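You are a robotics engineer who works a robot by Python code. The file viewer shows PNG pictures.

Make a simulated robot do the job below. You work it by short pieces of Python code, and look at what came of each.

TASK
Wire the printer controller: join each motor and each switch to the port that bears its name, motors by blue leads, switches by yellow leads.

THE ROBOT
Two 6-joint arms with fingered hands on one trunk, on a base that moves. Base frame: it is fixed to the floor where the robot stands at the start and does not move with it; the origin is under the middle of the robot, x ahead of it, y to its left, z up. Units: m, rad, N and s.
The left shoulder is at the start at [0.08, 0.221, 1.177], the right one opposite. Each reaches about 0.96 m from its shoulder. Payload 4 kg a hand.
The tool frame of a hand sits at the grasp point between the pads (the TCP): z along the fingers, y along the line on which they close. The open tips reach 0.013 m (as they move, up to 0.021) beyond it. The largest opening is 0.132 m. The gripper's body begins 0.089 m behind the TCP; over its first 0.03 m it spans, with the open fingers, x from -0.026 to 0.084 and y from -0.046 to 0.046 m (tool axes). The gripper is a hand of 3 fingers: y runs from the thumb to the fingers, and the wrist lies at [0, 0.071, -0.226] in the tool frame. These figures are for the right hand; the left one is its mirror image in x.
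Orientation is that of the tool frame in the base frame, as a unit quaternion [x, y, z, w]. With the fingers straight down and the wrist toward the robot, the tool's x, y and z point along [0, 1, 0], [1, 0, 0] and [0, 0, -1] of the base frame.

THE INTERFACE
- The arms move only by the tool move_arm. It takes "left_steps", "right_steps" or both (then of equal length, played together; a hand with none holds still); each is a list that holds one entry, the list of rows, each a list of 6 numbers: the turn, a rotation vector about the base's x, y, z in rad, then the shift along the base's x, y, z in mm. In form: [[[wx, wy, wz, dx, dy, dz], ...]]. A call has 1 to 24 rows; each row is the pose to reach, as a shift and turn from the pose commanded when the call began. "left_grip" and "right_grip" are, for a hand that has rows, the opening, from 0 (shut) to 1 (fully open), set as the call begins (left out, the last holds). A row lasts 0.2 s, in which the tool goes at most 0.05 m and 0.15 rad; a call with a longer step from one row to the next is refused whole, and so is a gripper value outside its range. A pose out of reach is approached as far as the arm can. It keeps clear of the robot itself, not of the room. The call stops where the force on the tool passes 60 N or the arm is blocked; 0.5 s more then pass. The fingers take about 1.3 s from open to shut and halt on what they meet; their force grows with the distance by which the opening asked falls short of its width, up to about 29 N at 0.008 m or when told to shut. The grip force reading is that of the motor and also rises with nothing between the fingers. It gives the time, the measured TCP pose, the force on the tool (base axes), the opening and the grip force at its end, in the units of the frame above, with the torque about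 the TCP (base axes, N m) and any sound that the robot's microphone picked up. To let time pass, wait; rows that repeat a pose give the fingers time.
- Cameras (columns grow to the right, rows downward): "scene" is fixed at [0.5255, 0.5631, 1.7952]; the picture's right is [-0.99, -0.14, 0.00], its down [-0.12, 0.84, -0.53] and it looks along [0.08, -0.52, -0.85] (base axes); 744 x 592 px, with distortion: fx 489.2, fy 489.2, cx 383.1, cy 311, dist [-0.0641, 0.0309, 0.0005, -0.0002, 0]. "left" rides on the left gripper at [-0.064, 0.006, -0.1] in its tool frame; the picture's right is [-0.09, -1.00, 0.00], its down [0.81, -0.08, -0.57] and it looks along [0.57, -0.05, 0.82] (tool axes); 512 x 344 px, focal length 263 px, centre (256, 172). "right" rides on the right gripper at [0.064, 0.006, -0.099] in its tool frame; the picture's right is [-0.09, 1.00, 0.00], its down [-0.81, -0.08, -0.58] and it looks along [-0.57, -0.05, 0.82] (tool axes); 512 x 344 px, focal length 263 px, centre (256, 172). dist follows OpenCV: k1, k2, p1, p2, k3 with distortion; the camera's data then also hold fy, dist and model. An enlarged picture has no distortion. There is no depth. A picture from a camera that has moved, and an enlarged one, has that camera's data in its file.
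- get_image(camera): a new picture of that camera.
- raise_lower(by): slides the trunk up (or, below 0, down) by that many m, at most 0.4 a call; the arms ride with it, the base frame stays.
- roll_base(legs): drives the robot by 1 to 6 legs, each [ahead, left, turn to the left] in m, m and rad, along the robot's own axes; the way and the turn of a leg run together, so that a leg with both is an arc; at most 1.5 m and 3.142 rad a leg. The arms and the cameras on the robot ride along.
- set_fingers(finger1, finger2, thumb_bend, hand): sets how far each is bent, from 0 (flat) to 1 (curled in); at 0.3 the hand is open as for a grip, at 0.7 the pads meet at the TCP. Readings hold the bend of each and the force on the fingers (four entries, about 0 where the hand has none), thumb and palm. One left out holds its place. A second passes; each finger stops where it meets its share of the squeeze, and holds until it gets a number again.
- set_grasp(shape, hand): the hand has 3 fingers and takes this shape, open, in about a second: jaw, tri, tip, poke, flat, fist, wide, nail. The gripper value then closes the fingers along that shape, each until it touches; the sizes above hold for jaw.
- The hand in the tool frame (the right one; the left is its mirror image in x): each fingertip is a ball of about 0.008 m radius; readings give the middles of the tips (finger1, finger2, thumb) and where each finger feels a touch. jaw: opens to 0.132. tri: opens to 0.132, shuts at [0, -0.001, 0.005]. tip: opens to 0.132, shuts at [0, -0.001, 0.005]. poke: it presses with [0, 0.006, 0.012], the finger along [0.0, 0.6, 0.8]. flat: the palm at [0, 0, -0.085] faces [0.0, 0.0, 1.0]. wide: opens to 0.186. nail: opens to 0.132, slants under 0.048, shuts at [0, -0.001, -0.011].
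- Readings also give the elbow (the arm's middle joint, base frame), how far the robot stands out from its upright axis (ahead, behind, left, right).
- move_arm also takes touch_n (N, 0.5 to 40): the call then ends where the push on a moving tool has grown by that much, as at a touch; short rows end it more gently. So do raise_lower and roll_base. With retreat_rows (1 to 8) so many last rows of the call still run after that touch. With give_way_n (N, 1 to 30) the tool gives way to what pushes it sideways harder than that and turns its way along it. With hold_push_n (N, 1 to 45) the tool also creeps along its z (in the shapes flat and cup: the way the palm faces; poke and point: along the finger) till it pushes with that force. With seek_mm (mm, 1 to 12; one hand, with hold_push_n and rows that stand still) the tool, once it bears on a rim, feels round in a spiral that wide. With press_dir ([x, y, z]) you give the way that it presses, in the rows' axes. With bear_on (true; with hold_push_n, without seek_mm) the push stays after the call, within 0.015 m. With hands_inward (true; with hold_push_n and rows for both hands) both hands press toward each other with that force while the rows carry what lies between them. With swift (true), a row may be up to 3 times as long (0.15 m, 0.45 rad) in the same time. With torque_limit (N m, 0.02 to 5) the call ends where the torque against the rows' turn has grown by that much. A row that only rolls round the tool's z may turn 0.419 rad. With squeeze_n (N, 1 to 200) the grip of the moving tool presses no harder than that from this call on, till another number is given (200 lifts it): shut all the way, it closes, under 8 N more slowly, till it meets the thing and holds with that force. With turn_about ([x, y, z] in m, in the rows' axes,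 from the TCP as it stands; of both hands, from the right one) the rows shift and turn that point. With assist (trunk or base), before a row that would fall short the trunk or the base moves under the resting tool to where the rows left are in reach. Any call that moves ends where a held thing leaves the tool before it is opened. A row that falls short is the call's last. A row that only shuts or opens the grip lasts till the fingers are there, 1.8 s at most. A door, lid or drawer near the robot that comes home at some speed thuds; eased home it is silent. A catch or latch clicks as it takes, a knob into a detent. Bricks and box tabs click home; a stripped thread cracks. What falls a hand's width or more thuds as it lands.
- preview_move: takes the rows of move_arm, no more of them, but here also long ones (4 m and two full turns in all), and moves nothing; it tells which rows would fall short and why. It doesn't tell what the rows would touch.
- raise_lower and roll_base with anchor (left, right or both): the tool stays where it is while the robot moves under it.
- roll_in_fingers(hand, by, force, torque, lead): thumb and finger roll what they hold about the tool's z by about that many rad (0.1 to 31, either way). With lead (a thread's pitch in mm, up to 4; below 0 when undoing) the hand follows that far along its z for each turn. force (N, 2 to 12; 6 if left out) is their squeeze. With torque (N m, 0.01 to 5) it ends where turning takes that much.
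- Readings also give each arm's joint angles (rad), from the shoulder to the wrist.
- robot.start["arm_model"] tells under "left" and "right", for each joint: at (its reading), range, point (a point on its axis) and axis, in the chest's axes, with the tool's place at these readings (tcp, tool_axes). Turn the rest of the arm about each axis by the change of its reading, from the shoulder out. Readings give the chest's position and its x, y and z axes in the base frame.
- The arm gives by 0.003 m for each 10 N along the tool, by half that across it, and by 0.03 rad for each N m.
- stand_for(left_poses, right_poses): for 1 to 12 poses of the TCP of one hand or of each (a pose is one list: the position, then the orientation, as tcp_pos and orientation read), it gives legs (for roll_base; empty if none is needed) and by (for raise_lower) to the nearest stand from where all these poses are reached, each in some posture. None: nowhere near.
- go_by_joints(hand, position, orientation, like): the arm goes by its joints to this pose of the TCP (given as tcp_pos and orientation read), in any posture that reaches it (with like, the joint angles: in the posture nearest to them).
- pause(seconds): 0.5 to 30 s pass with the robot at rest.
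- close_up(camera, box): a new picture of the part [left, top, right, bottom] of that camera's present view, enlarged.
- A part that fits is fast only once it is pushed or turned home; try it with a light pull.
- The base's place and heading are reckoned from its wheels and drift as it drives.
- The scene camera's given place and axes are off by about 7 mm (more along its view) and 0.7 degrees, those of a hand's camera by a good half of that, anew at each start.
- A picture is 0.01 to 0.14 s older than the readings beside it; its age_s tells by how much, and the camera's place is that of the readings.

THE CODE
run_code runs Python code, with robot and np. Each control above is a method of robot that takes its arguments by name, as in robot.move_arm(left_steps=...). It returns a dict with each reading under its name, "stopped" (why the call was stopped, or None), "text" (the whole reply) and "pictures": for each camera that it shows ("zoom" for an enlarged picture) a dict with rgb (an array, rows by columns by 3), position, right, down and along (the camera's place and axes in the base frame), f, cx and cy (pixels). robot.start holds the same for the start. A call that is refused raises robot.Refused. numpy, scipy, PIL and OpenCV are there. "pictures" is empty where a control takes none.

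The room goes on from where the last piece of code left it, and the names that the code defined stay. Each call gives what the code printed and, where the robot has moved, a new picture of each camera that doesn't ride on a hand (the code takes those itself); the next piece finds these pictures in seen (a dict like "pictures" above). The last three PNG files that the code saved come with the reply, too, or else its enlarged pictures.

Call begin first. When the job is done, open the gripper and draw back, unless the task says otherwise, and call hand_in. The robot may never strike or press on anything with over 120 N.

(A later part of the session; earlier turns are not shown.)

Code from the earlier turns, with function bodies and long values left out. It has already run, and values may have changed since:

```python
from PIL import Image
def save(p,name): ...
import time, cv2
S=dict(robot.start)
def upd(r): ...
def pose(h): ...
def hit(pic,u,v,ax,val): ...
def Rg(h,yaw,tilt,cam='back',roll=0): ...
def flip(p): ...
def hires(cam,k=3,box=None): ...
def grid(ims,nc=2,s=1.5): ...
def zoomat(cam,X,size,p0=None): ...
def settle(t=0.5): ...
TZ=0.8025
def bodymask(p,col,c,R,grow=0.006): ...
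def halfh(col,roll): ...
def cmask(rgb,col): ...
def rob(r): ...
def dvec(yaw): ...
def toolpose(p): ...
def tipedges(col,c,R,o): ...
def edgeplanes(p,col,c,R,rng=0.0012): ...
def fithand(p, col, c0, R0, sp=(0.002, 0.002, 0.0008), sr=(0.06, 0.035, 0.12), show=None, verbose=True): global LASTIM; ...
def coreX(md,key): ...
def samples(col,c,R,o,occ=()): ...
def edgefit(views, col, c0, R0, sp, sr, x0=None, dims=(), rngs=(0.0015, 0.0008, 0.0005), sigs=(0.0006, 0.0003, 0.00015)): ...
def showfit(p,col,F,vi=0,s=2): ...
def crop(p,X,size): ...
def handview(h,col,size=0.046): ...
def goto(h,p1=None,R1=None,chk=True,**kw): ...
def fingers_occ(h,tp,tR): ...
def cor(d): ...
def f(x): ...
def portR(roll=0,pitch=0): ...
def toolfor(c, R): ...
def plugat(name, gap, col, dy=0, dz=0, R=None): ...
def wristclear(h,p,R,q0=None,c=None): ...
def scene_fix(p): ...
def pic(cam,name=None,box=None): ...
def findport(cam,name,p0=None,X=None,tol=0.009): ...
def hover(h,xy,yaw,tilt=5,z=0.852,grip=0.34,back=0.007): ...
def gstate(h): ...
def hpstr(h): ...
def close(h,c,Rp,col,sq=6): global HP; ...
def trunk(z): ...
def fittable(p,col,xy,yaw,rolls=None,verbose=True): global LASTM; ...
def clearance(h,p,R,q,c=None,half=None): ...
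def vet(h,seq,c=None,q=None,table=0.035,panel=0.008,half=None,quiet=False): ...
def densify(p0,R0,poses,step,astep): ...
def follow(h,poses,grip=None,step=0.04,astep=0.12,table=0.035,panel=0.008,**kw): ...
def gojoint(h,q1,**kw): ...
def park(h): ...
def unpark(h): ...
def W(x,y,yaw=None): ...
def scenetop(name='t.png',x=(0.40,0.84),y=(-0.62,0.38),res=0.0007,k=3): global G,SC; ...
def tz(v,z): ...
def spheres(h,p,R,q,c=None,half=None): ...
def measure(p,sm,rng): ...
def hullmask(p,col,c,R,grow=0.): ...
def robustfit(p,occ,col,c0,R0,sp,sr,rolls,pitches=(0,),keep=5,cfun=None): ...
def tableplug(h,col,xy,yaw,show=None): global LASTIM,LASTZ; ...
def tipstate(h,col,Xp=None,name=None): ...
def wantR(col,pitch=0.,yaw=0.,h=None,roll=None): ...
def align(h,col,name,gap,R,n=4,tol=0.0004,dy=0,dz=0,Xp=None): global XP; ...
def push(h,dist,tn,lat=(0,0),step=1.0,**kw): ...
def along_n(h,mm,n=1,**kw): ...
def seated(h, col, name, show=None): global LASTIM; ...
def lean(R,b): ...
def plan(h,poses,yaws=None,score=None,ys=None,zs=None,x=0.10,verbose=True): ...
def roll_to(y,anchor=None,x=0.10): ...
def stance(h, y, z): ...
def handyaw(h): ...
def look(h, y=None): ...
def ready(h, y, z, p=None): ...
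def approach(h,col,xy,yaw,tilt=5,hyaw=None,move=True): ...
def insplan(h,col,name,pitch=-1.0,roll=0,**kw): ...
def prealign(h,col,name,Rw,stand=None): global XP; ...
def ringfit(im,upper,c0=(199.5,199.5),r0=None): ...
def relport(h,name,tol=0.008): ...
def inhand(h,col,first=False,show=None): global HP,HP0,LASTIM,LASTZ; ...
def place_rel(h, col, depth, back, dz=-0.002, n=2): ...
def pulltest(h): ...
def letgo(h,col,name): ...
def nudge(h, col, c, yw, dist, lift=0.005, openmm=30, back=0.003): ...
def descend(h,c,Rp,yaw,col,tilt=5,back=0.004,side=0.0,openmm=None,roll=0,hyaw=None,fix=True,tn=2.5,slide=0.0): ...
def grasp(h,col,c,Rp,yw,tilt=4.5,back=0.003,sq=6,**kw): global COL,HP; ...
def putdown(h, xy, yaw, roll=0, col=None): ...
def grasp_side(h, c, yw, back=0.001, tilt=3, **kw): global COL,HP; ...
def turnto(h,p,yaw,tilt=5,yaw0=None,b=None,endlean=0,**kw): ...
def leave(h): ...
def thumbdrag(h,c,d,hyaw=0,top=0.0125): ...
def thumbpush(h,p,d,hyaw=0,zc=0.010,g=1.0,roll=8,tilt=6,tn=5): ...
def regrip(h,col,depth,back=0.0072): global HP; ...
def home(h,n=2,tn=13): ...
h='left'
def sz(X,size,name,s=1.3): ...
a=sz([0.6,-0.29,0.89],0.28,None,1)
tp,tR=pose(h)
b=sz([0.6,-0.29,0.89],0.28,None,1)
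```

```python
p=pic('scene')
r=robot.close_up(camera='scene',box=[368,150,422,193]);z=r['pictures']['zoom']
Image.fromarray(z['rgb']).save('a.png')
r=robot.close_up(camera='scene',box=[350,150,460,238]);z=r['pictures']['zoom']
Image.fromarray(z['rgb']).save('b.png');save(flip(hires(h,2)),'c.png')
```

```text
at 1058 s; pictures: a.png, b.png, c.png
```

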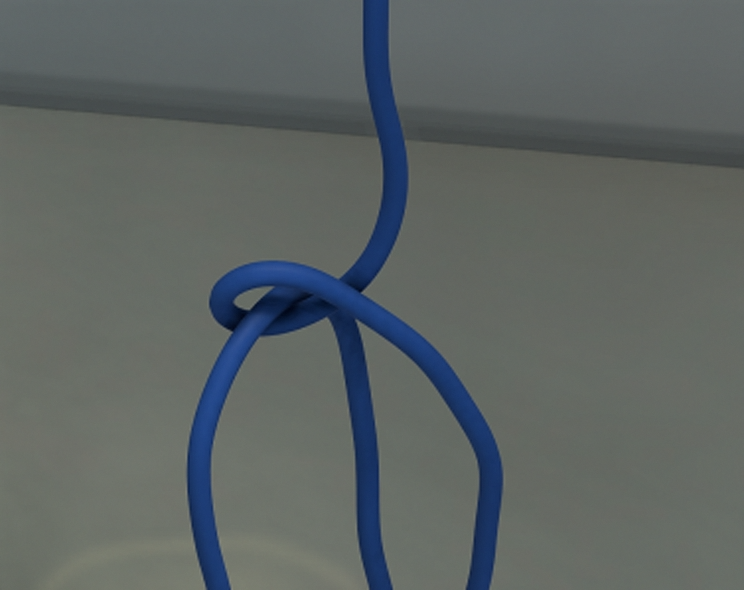

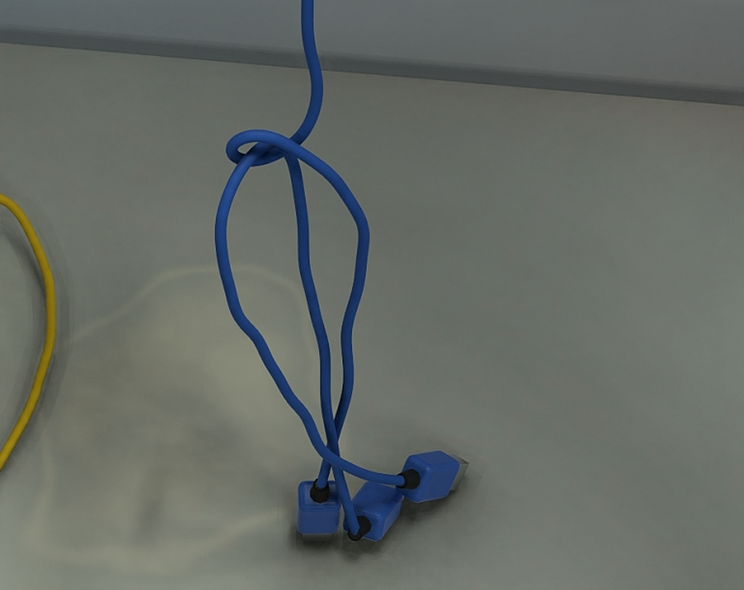

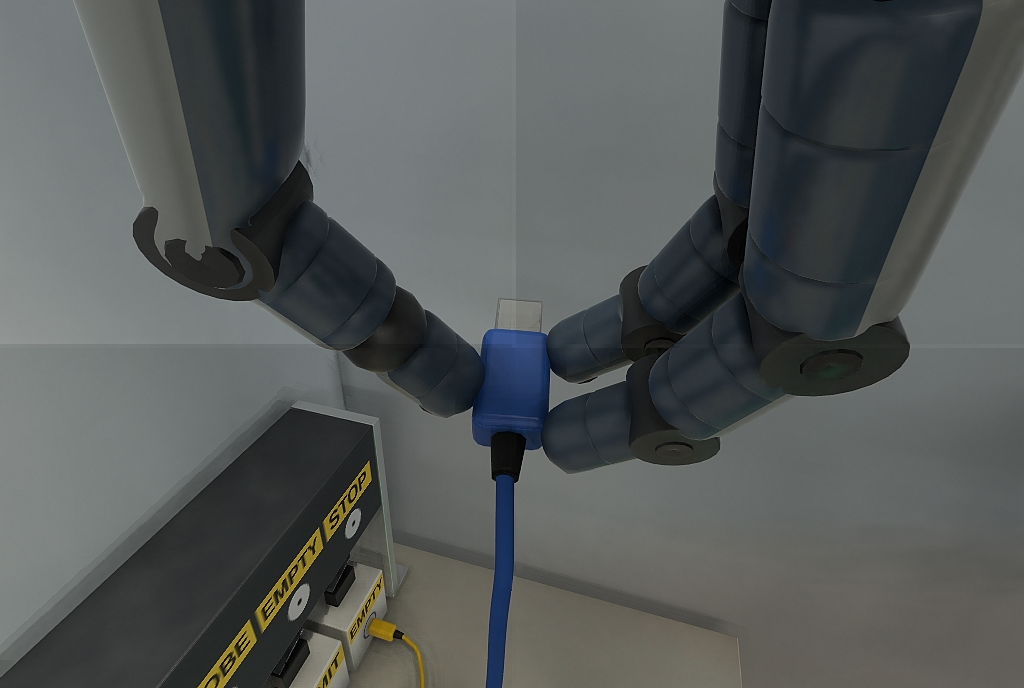

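```python
tp,tR=pose(h);hang=tp-0.05*dvec(-78);print(hang)
turnto(h,hang+0.05*dvec(-10),-10,30,step=0.015,astep=0.07);settle()
a=sz([0.61,-0.26,0.95],0.32,None,1)
try: turnto(h,hang+0.05*dvec(45),45,30,endlean=10,step=0.015,astep=0.07);settle()
except Exception as e: print(e)
b=sz([0.61,-0.26,0.95],0.32,None,1);Image.fromarray(grid([a,b],2,1)).save('a.png');gstate(h);print(S[h+'_joint angles'])
```

```text
[ 0.609  -0.2413  1.2904]
Traceback (most recent call last):
  File "code132", line 2, in <module>
    turnto(h,hang+0.05*dvec(-10),-10,30,step=0.015,astep=0.07);settle()
    ~~~~~~^^^^^^^^^^^^^^^^^^^^^^^^^^^^^^^^^^^^^^^^^^^^^^^^^^^^
  File "code94", line 13, in turnto
    raise err
  File "code94", line 9, in turnto
    _,mm,_=vet(h,densify(p0,R0,ps,0.04,0.12),table=kw.get('table',.035),panel=kw.get('panel',.008))
           ~~~^^^^^^^^^^^^^^^^^^^^^^^^^^^^^^^^^^^^^^^^^^^^^^^^^^^^^^^^^^^^^^^^^^^^^^^^^^^^^^^^^^^^^
  File "code61", line 23, in vet
    if e>0.003 or np.abs(q1-q).max()>0.7: raise RuntimeError('unreachable %s %s e=%.4f q=%s'%(h,p.round(3),e,q1.round(2)))
                                          ^^^^^^^^^^^^^^^^^^^^^^^^^^^^^^^^^^^^^^^^^^^^^^^^^^^^^^^^^^^^^^^^^^^^^^^^^^^^^^^^
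RuntimeError: unreachable left [ 0.658 -0.25   1.29 ] e=0.0261 q=[-0.72  0.52  0.    1.86 -1.02 -2.01 -1.51]
at 1058 s; pictures: none, as the robot has not moved
```

```python
turnto(h,hang+0.045*dvec(-15),-15,25,endlean=25,step=0.015,astep=0.07);settle()
a=sz([0.61,-0.26,0.95],0.32,None,1);print(S[h+'_joint angles'])
try: turnto(h,hang+0.045*dvec(45),45,15,endlean=45,step=0.015,astep=0.07);settle()
except Exception as e: print(e)
b=sz([0.61,-0.26,0.95],0.32,None,1);Image.fromarray(grid([a,b],2,1)).save('a.png');gstate(h);print(S[h+'_joint angles'])
```

```text
[-0.824, 0.312, 0.0, 2.0, -1.173, -1.785, -1.309]
unreachable left [ 0.642 -0.214  1.29 ] e=0.0041 q=[-0.86  0.25  0.    1.96 -1.13 -2.01 -0.17]
t 1063.5 w 0.0135 ff [2.5, 2.5, 0.1, 0.0, 5.1, 0.1] tips [[-0.0124, 0.0155, 0.0047], [0.0126, 0.0139, 0.0044], [-0.0007, -0.0156, 0.0037]] touch [[-0.0125, 0.0085, 0.0049], [0.0115, 0.0073, 0.0054], [-0.0002, -0.0084, 0.0037]]
[-0.824, 0.312, 0.0, 2.0, -1.173, -1.785, -1.309]
at 1064 s; pictures: scene, a.png
```

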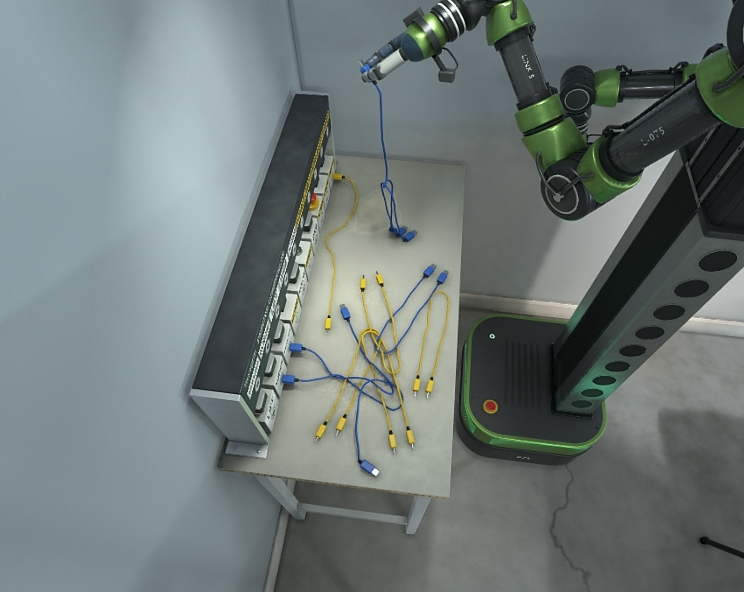

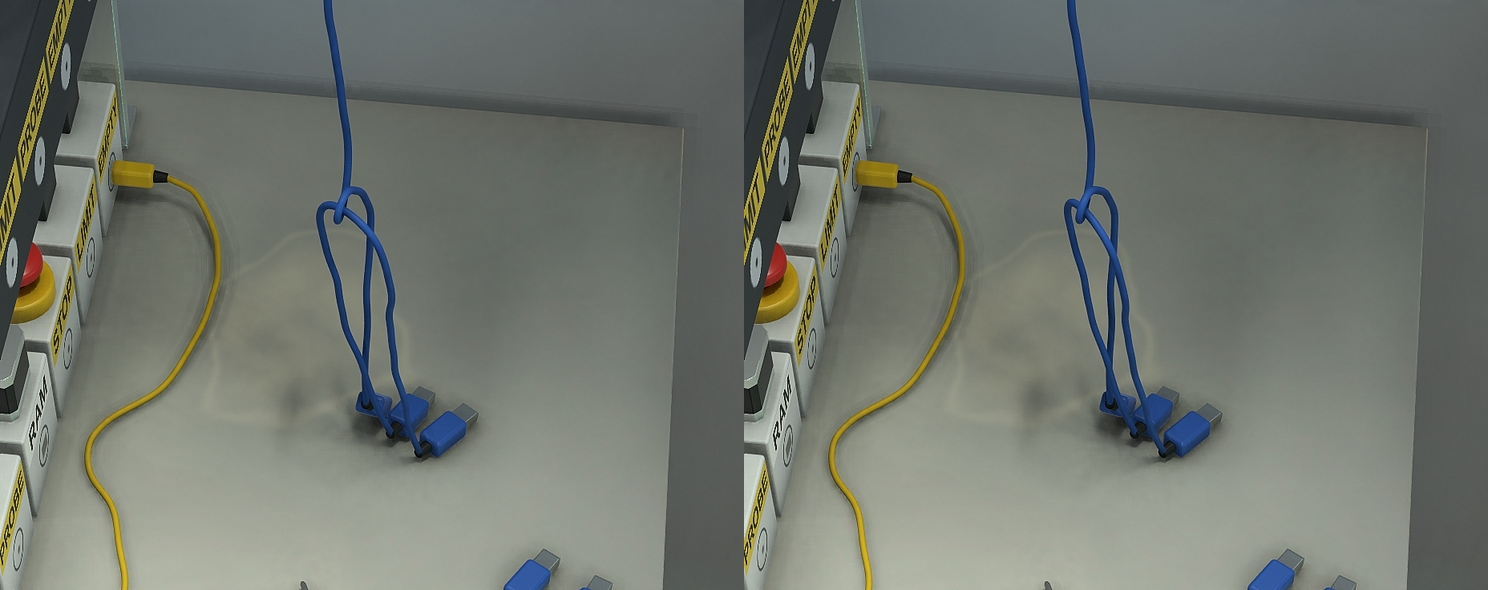

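```python
tp,tR=pose(h)
follow(h,[(tp+[0,0.01,0.05],lean(tR,12))],step=0.008,astep=0.04);settle(1.0)
a=sz([0.62,-0.24,0.95],0.32,None,1);print(S[h+'_joint angles'])
upd(robot.pause(seconds=3))
b=sz([0.62,-0.24,0.95],0.32,None,1);Image.fromarray(grid([a,b],2,1)).save('a.png');gstate(h)
```

```text
[-0.853, 0.274, 0.0, 2.087, -1.299, -1.67, -1.255]
t 1070.0 w 0.0135 ff [2.6, 2.5, 0.0, 0.0, 5.0, 0.0] tips [[-0.0124, 0.0155, 0.0047], [0.0126, 0.0139, 0.0044], [-0.0007, -0.0156, 0.0037]] touch [[-0.0127, 0.0078, 0.0054], [0.011, 0.0078, 0.005], [-0.0004, -0.0089, 0.0036]]
at 1070 s; pictures: scene, a.png
```

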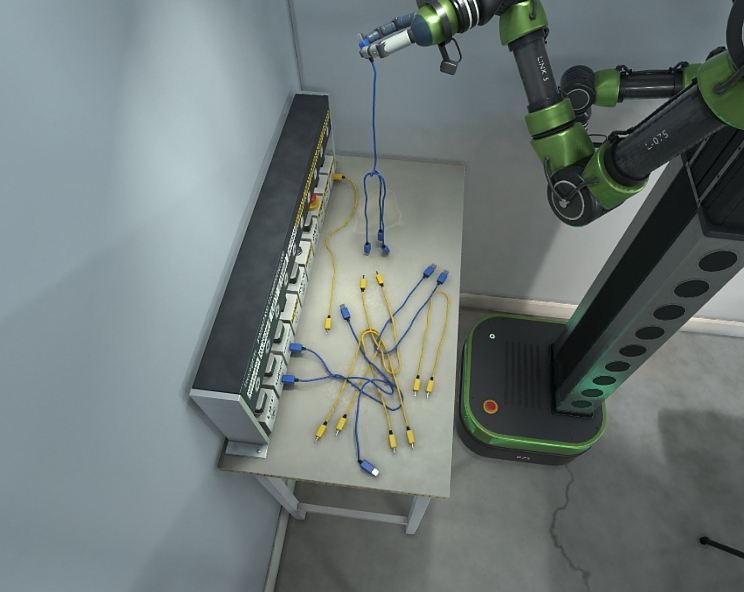

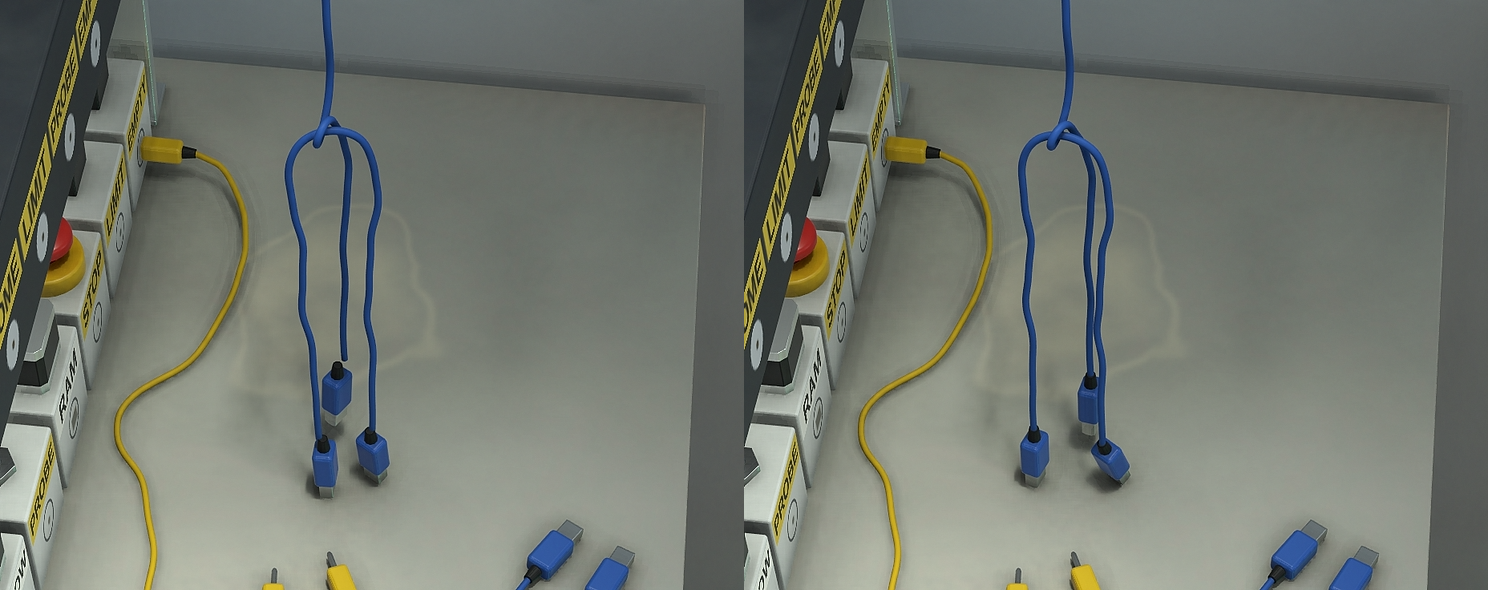

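```python
tp,tR=pose(h)
follow(h,[(tp+[-0.01,-0.015,0.03],lean(tR,4))],step=0.008,astep=0.04)
upd(robot.pause(seconds=4))
a=sz([0.62,-0.24,0.95],0.32,None,1);print(S[h+'_joint angles'])
r=upd(robot.pause(seconds=6))
b=sz([0.62,-0.24,0.95],0.32,None,1);Image.fromarray(grid([a,b],2,1)).save('a.png');gstate(h)
```

```text
[-0.908, 0.305, 0.0, 2.101, -1.375, -1.67, -1.251]
t 1081.5 w 0.0134 ff [2.6, 2.7, 0.0, 0.0, 5.0, 0.0] tips [[-0.0124, 0.0155, 0.0047], [0.0122, 0.0143, 0.0043], [0.0, -0.0158, 0.004]] touch [[-0.0116, 0.0076, 0.0056], [0.0112, 0.008, 0.0042], [-0.0001, -0.0093, 0.0039]]
at 1082 s; pictures: scene, a.png
```

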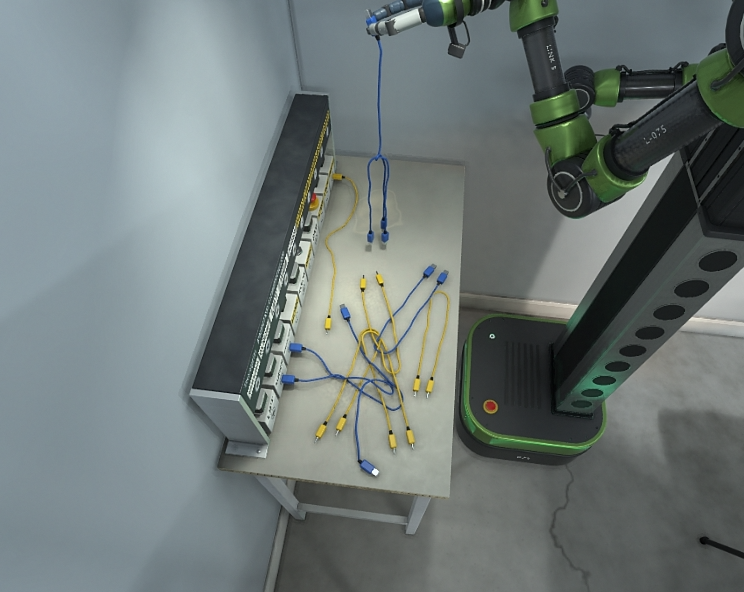

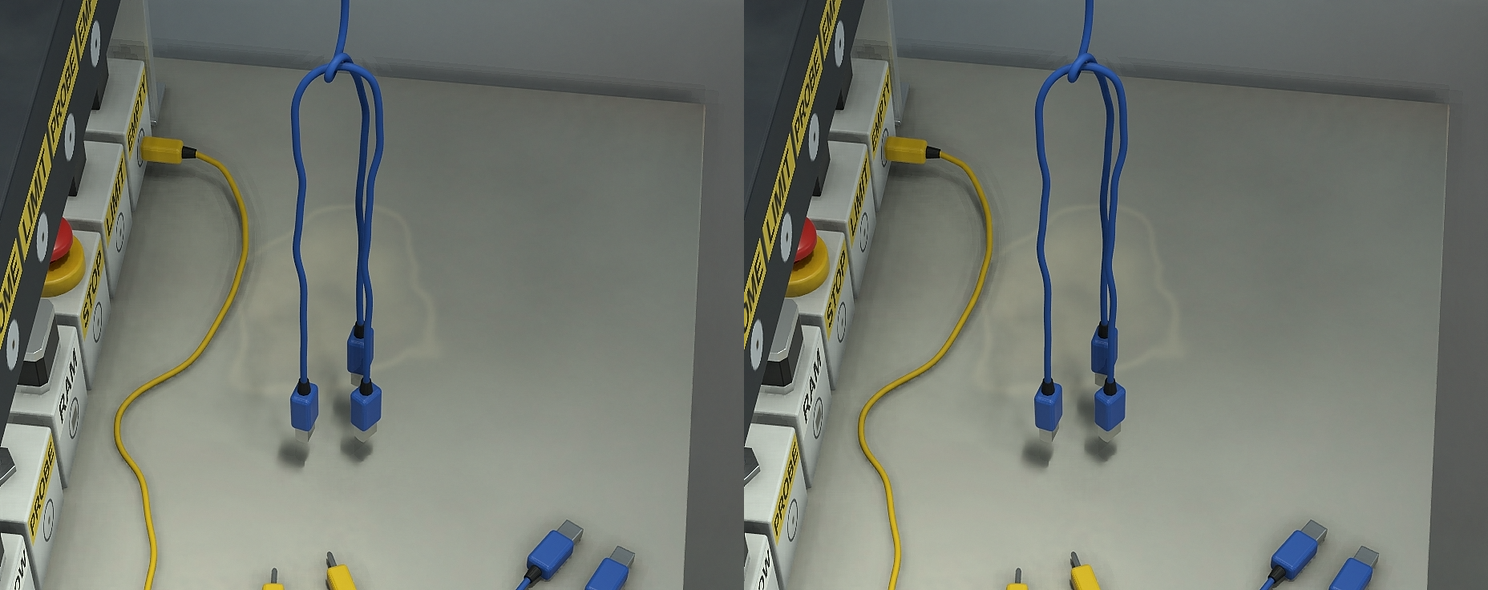

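```python
tp,tR=pose(h);print(tp,np.degrees(np.arccos(-tR[2,2])))
R1=lean(Rg(h,-60,40),10)
follow(h,[([0.69,-0.29,1.372],R1)],step=0.006,astep=0.03)
upd(robot.pause(seconds=3))
a=sz([0.66,-0.27,0.95],0.36,'a.png',1.3);print(S[h+'_joint angles']);gstate(h)
```

```text
[ 0.6411 -0.2578  1.3702] 65.5603535076226
[-0.548, 0.461, 0.0, 2.11, -0.38, -1.496, -2.023]
t 1091.7 w 0.0126 ff [3.2, 2.8, 0.0, 0.0, 5.8, 0.0] tips [[-0.0124, 0.0155, 0.0047], [0.0115, 0.0145, 0.0053], [-0.0002, -0.0147, 0.0039]] touch [[-0.0121, 0.0078, 0.0045], [0.0115, 0.0083, 0.0046], [0.0003, -0.0089, 0.0041]]
at 1092 s; pictures: scene, a.png
```

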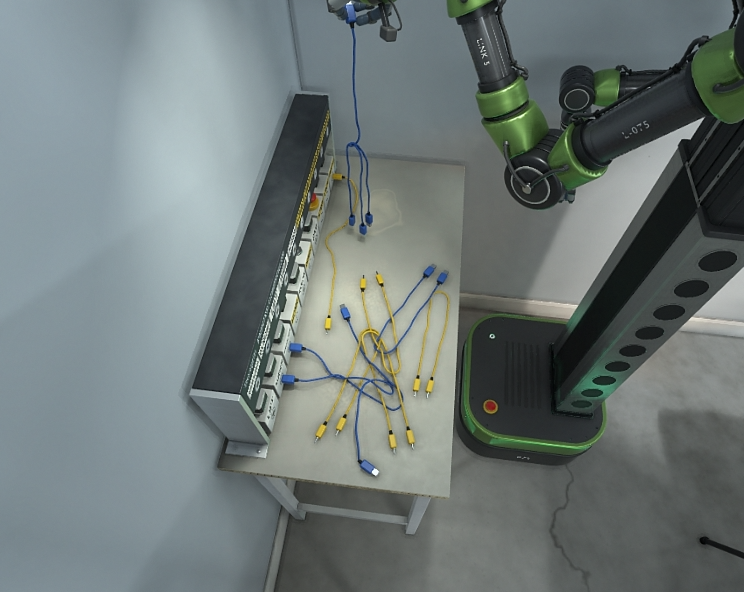

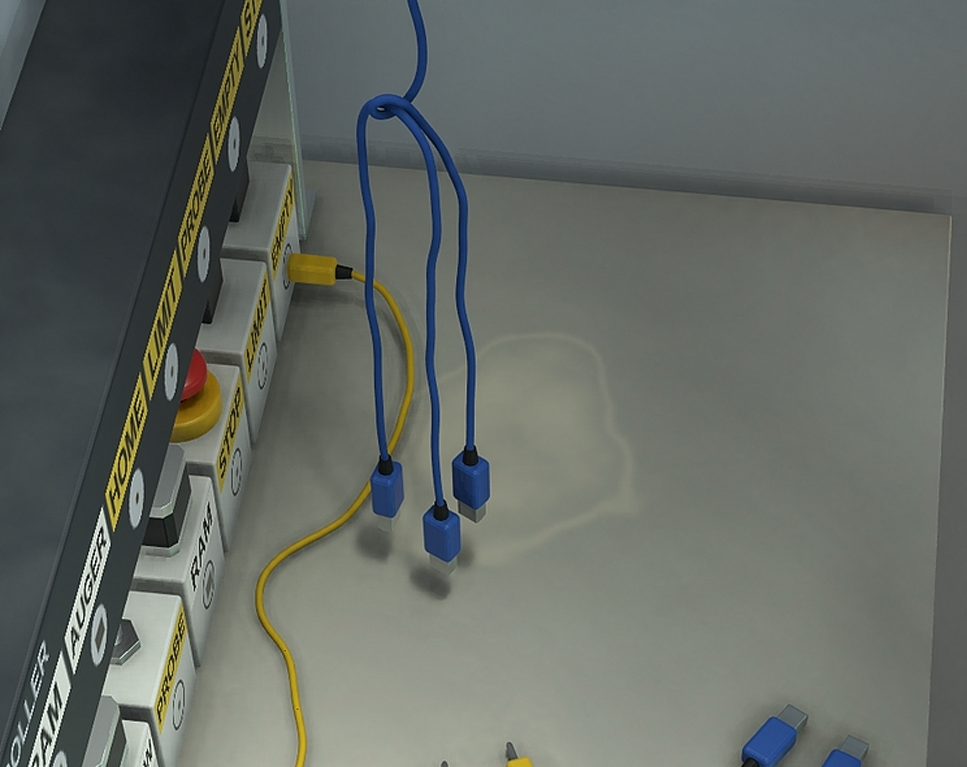

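```python
r=robot.close_up(camera='scene',box=[335,130,375,162]);z=r['pictures']['zoom']
Image.fromarray(z['rgb']).save('a.png')
upd(robot.pause(seconds=2))
a=sz([0.66,-0.27,0.95],0.36,'b.png',1.3)
```

```text
at 1094 s; pictures: scene, a.png, b.png
```

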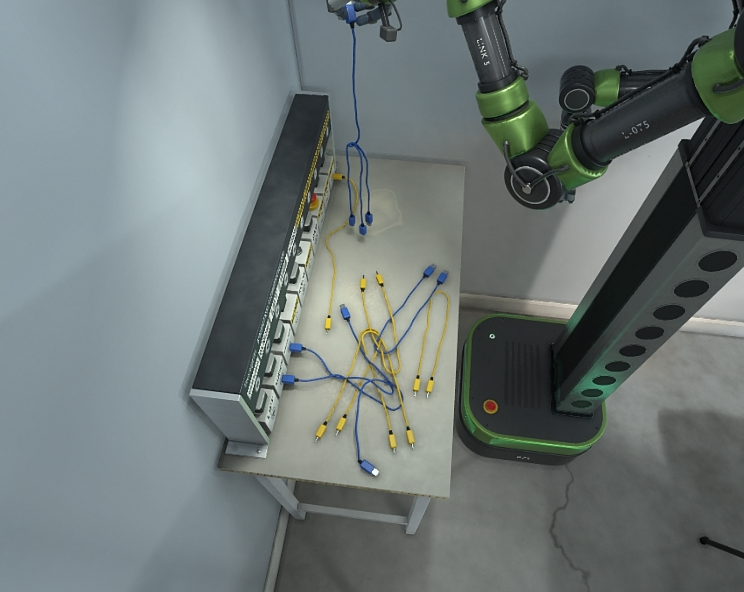

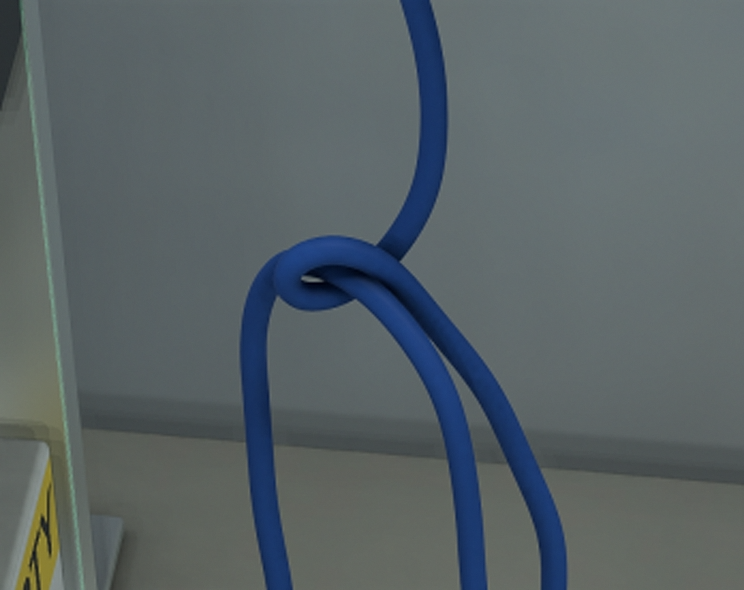

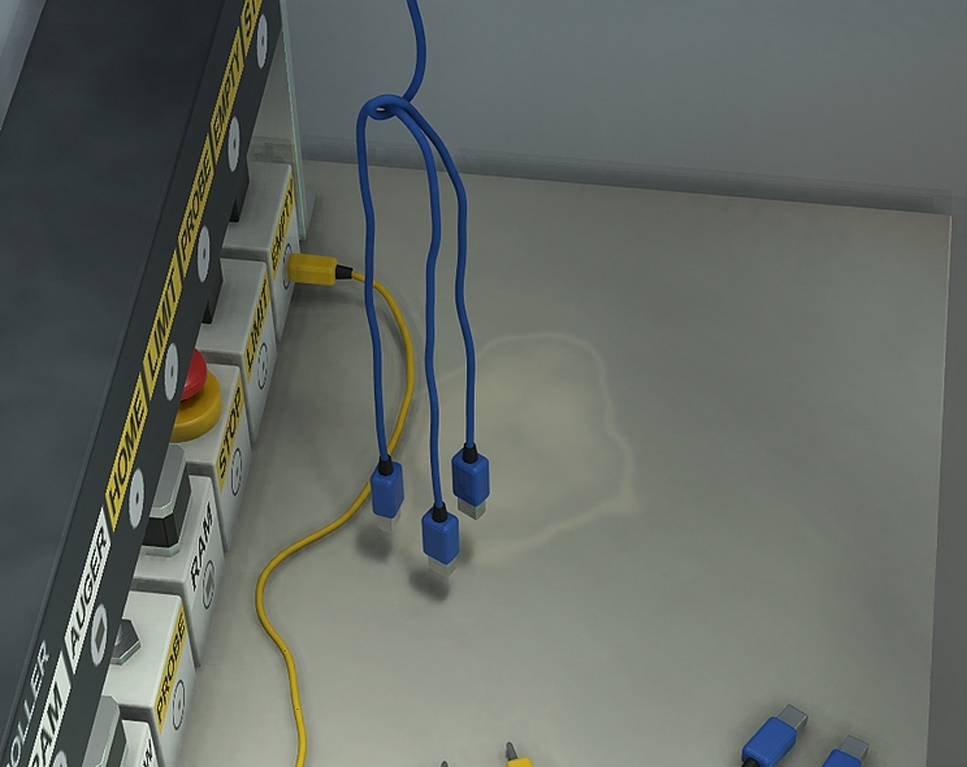

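```python
tp,tR=pose(h)
follow(h,[([0.665,-0.455,1.372],tR)],step=0.008,astep=0.03)
upd(robot.pause(seconds=4))
a=sz([0.64,-0.42,0.95],0.40,'a.png',1.3);print(S[h+'_joint angles']);gstate(h)
```

```text
[-0.86, 0.623, 0.0, 1.799, -0.654, -1.459, -1.785]
t 1102.8 w 0.0139 ff [3.3, 2.3, 0.0, 0.0, 5.2, 0.0] tips [[-0.0121, 0.0139, 0.0045], [0.0125, 0.0145, 0.005], [-0.0002, -0.0163, 0.0038]] touch [[-0.0124, 0.0072, 0.0036], [0.0102, 0.0084, 0.0056], [-0.0002, -0.0092, 0.0045]]
at 1103 s; pictures: scene, a.png
```

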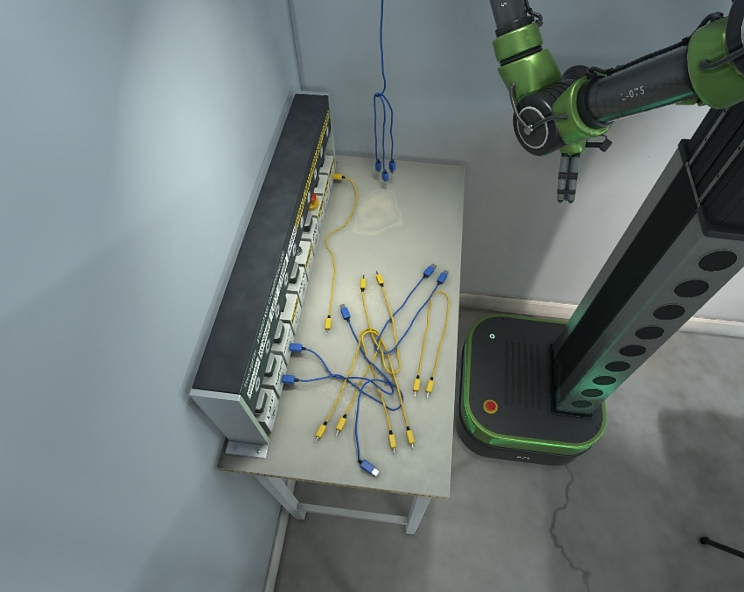

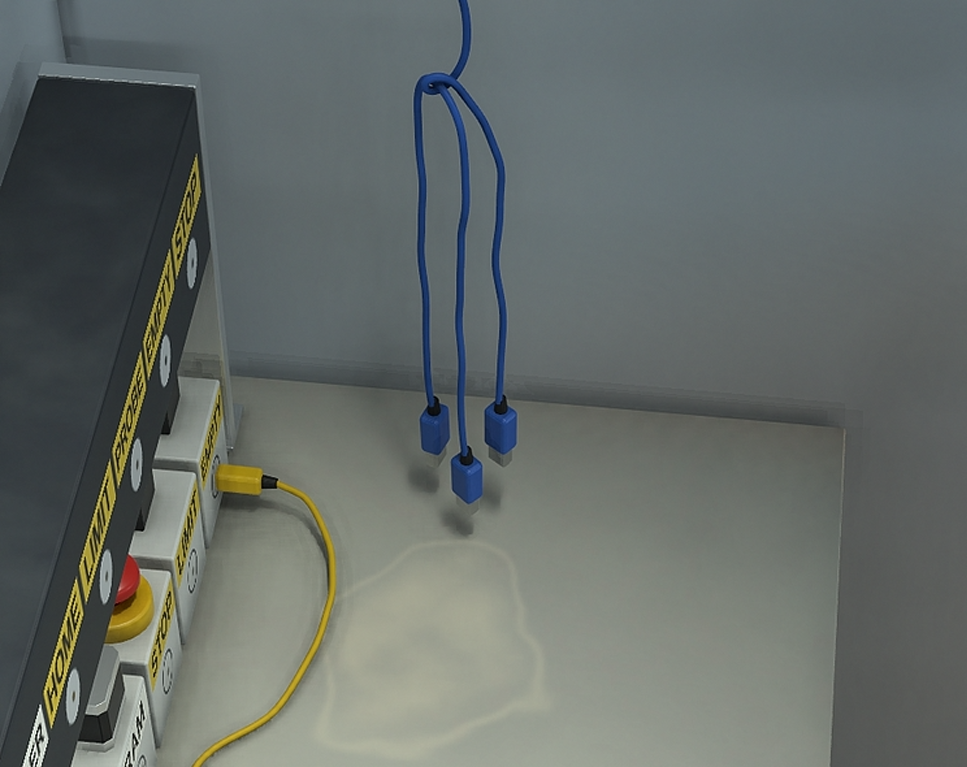

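```python
tp,tR=pose(h)
p1=tp+[0,0,-0.012];p2=p1+0.05*dvec(122)+[0,0,-0.035];p3=p2+0.055*dvec(118)+[0,0,-0.055]
follow(h,[(p1,tR),(p2,tR),(p3,tR)],step=0.005,astep=0.03);settle(1)
a=sz([0.62,-0.40,0.90],0.36,'a.png',1.3)
```

```text
at 1114 s; pictures: scene, a.png
```

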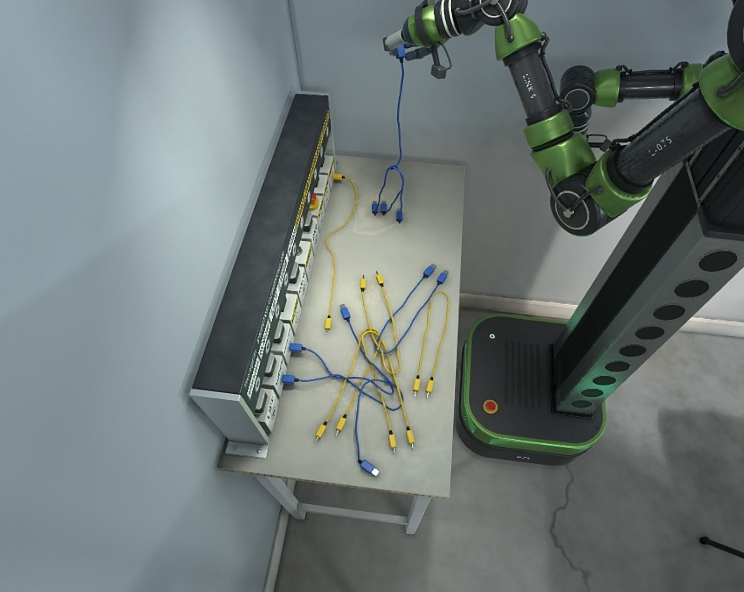

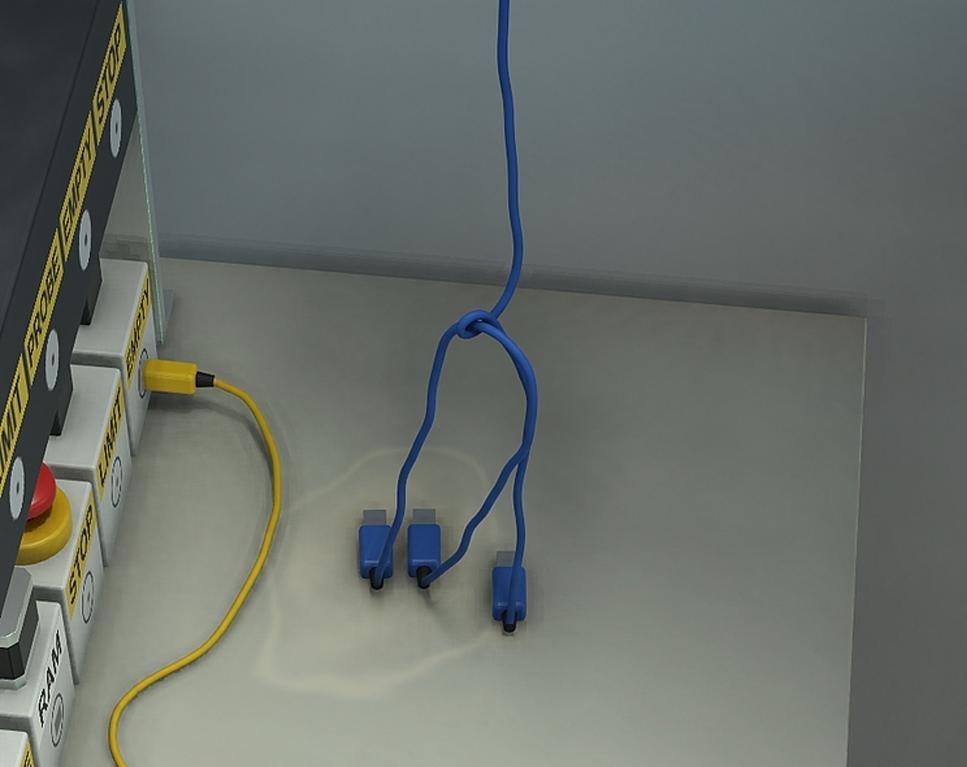

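```python
r=robot.close_up(camera='scene',box=[362,160,422,225]);z=r['pictures']['zoom']
Image.fromarray(cv2.resize(z['rgb'],None,fx=1.6,fy=1.6,interpolation=cv2.INTER_CUBIC)).save('a.png')
```

```text
at 1115 s; pictures: a.png
```

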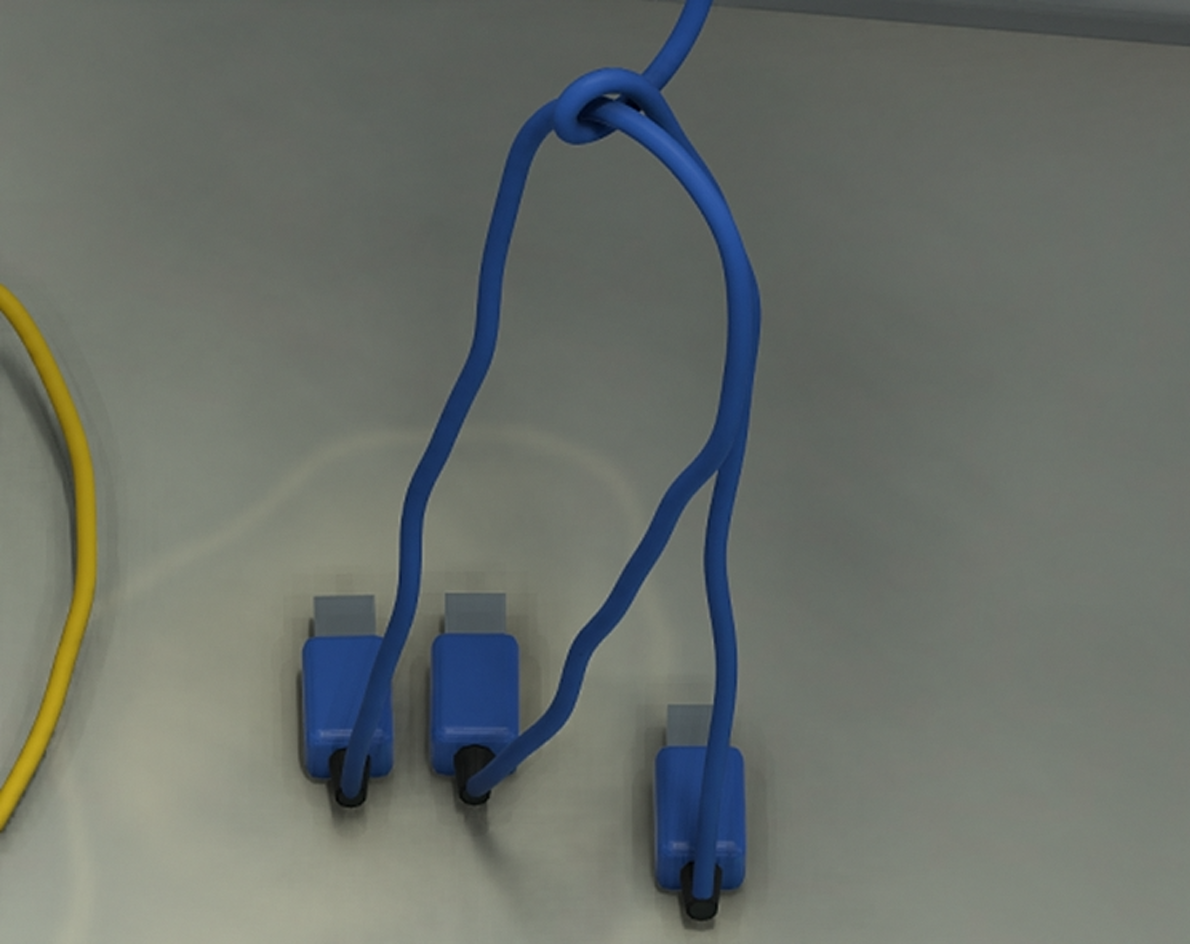

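```python
tp,tR=pose(h)
p1=tp+0.09*dvec(78)+[0,0,-0.09]
follow(h,[(p1,lean(Rg(h,-45,32),10))],step=0.006,astep=0.03);settle(.5)
a=sz([0.62,-0.33,0.87],0.36,None,1)
p2=p1+0.09*dvec(80)+[0,0,-0.10]
follow(h,[(p2,lean(Rg(h,-35,22),8))],step=0.006,astep=0.03);settle(.5)
b=sz([0.62,-0.30,0.85],0.36,None,1);Image.fromarray(grid([a,b],2,1)).save('a.png');print(pose(h)[0])
```

```text
[ 0.6473 -0.187   1.0809]
at 1126 s; pictures: scene, a.png
```

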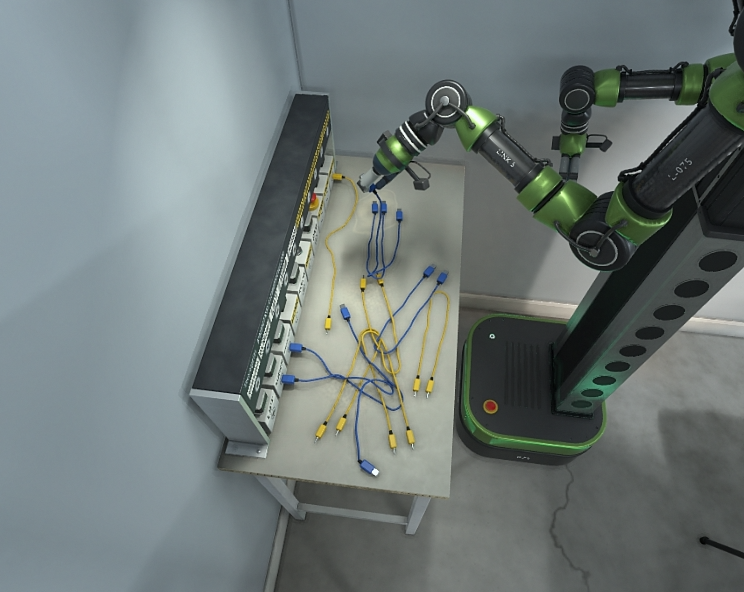

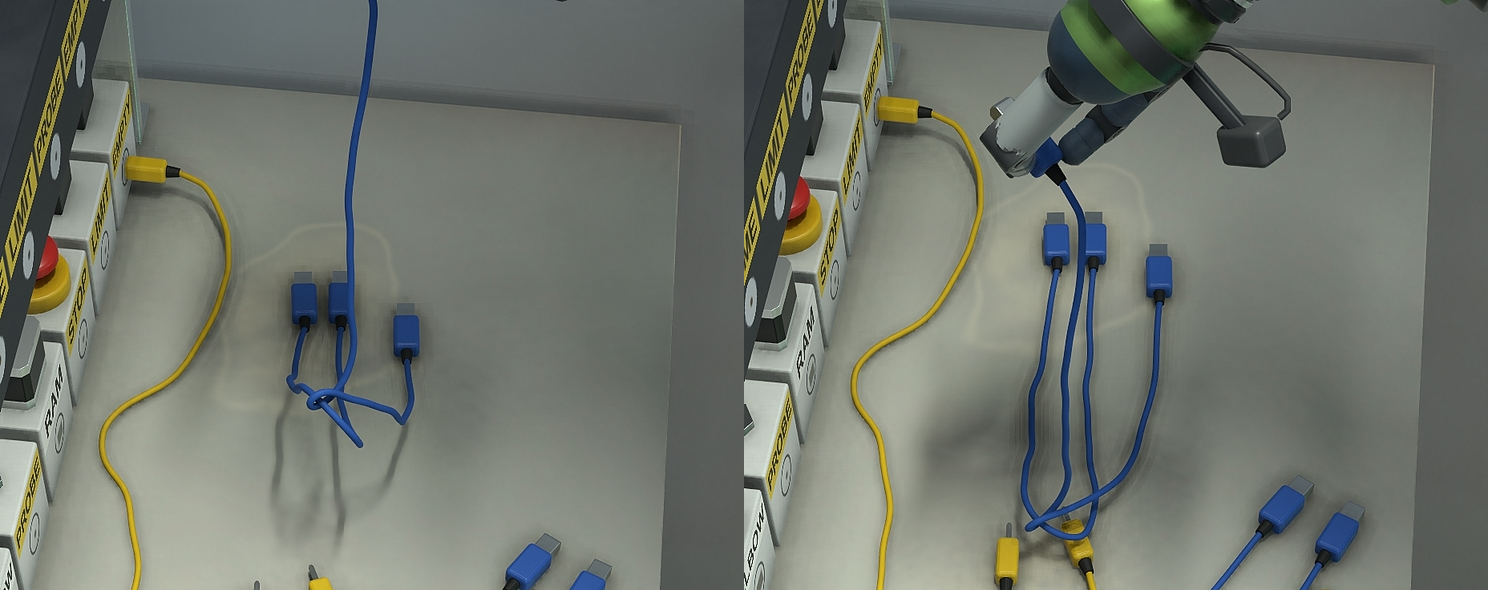

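```python
stance(h,S['robot x, y, heading'][1],1.40)
turnto(h,[0.65,-0.30,1.03],-65,22,step=0.008,astep=0.05);settle()
a=sz([0.64,-0.26,0.83],0.3,None,1)
turnto(h,[0.65,-0.385,0.93],-85,12,step=0.008,astep=0.05);settle()
b=sz([0.64,-0.26,0.83],0.3,None,1);Image.fromarray(grid([a,b],2,1)).save('a.png');save(flip(pic(h)),'b.png')
```

```text
at 1140 s; pictures: scene, a.png, b.png
```

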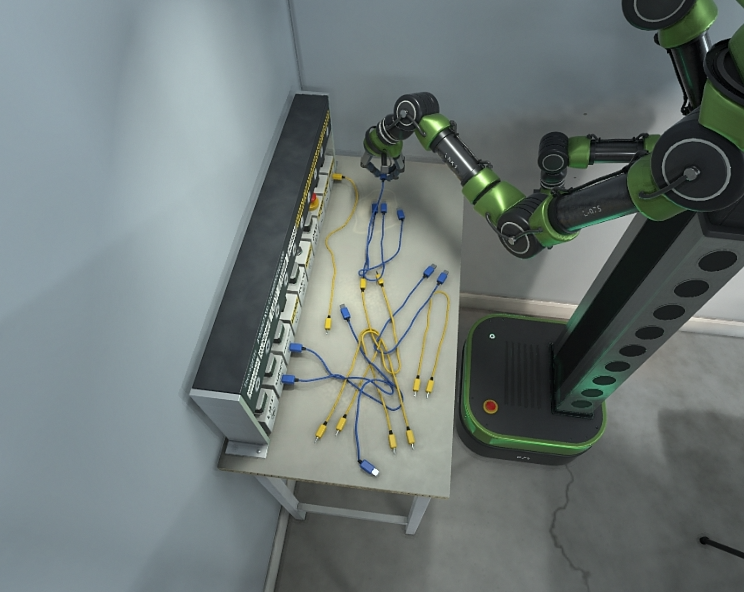

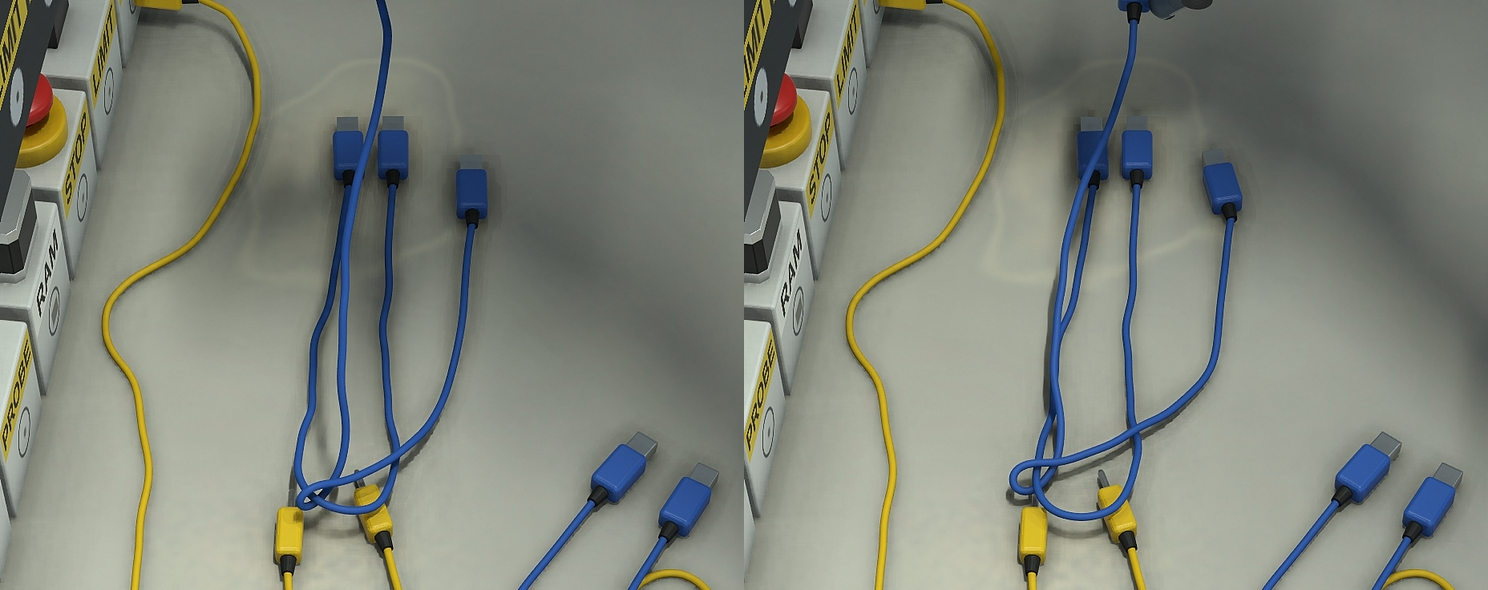

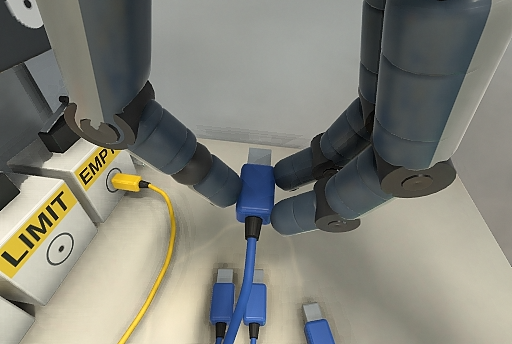

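```python
p0=pic(h)
def px(u,v,z=TZ+0.0127,p=None):
    # pixel of the flipped hand picture -> table point
    p=p or p0;return hit(p,511-u,343-v,2,z)
print(px(221,300),px(257,300),px(318,332))
print(px(222,330,TZ+.008),px(255,330,TZ+.008))
scenetop('t.png',x=(0.5,0.80),y=(-0.5,-0.08),res=0.0004);print(W(0,0))
```

```text
[ 0.6705 -0.3762  0.8152] [ 0.6446 -0.3809  0.8152] [ 0.6004 -0.3678  0.8152]
[ 0.6653 -0.3587  0.8105] [ 0.6428 -0.3627  0.8105]
[-0.0027 -0.0088]
at 1140 s; pictures: t.png
```

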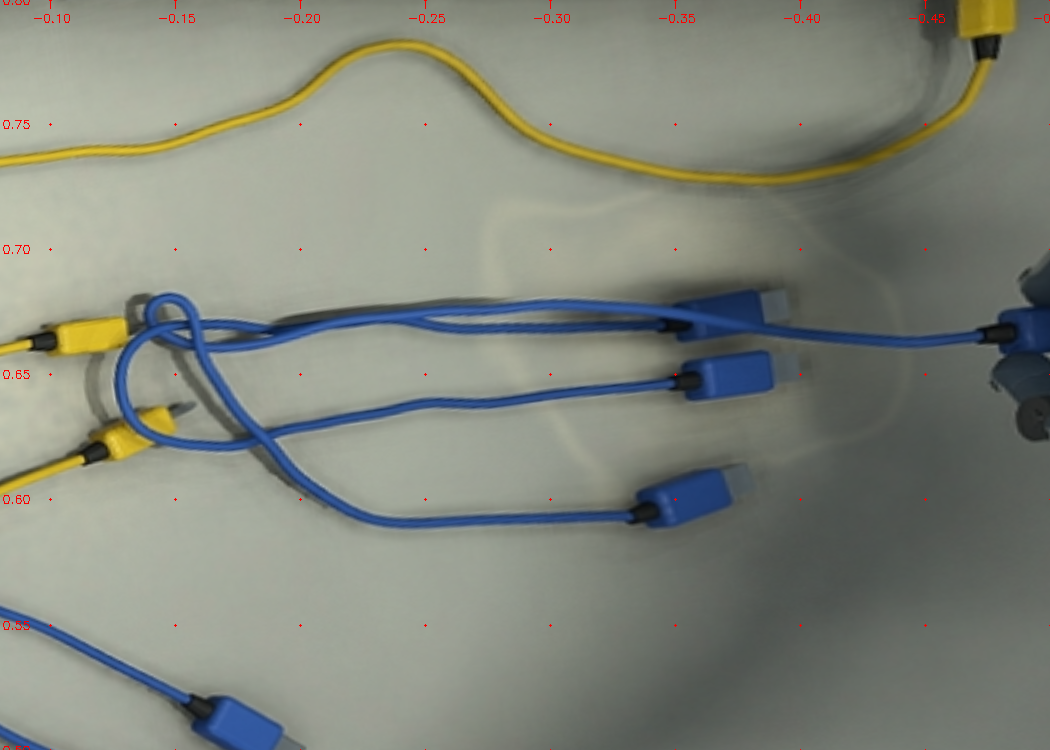

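```python
turnto(h,[0.650,-0.35,0.88],-88,6,step=0.008,astep=0.05,table=0.02);settle()
a=sz([0.64,-0.26,0.83],0.3,None,1)
follow(h,[([0.651,-0.325,0.84],Rg(h,-88,5))],step=0.005,table=0.005);settle()
b=sz([0.64,-0.26,0.83],0.3,None,1);Image.fromarray(grid([a,b],2,1)).save('a.png');save(flip(pic(h)),'b.png')
```

```text
at 1146 s; pictures: scene, a.png, b.png
```

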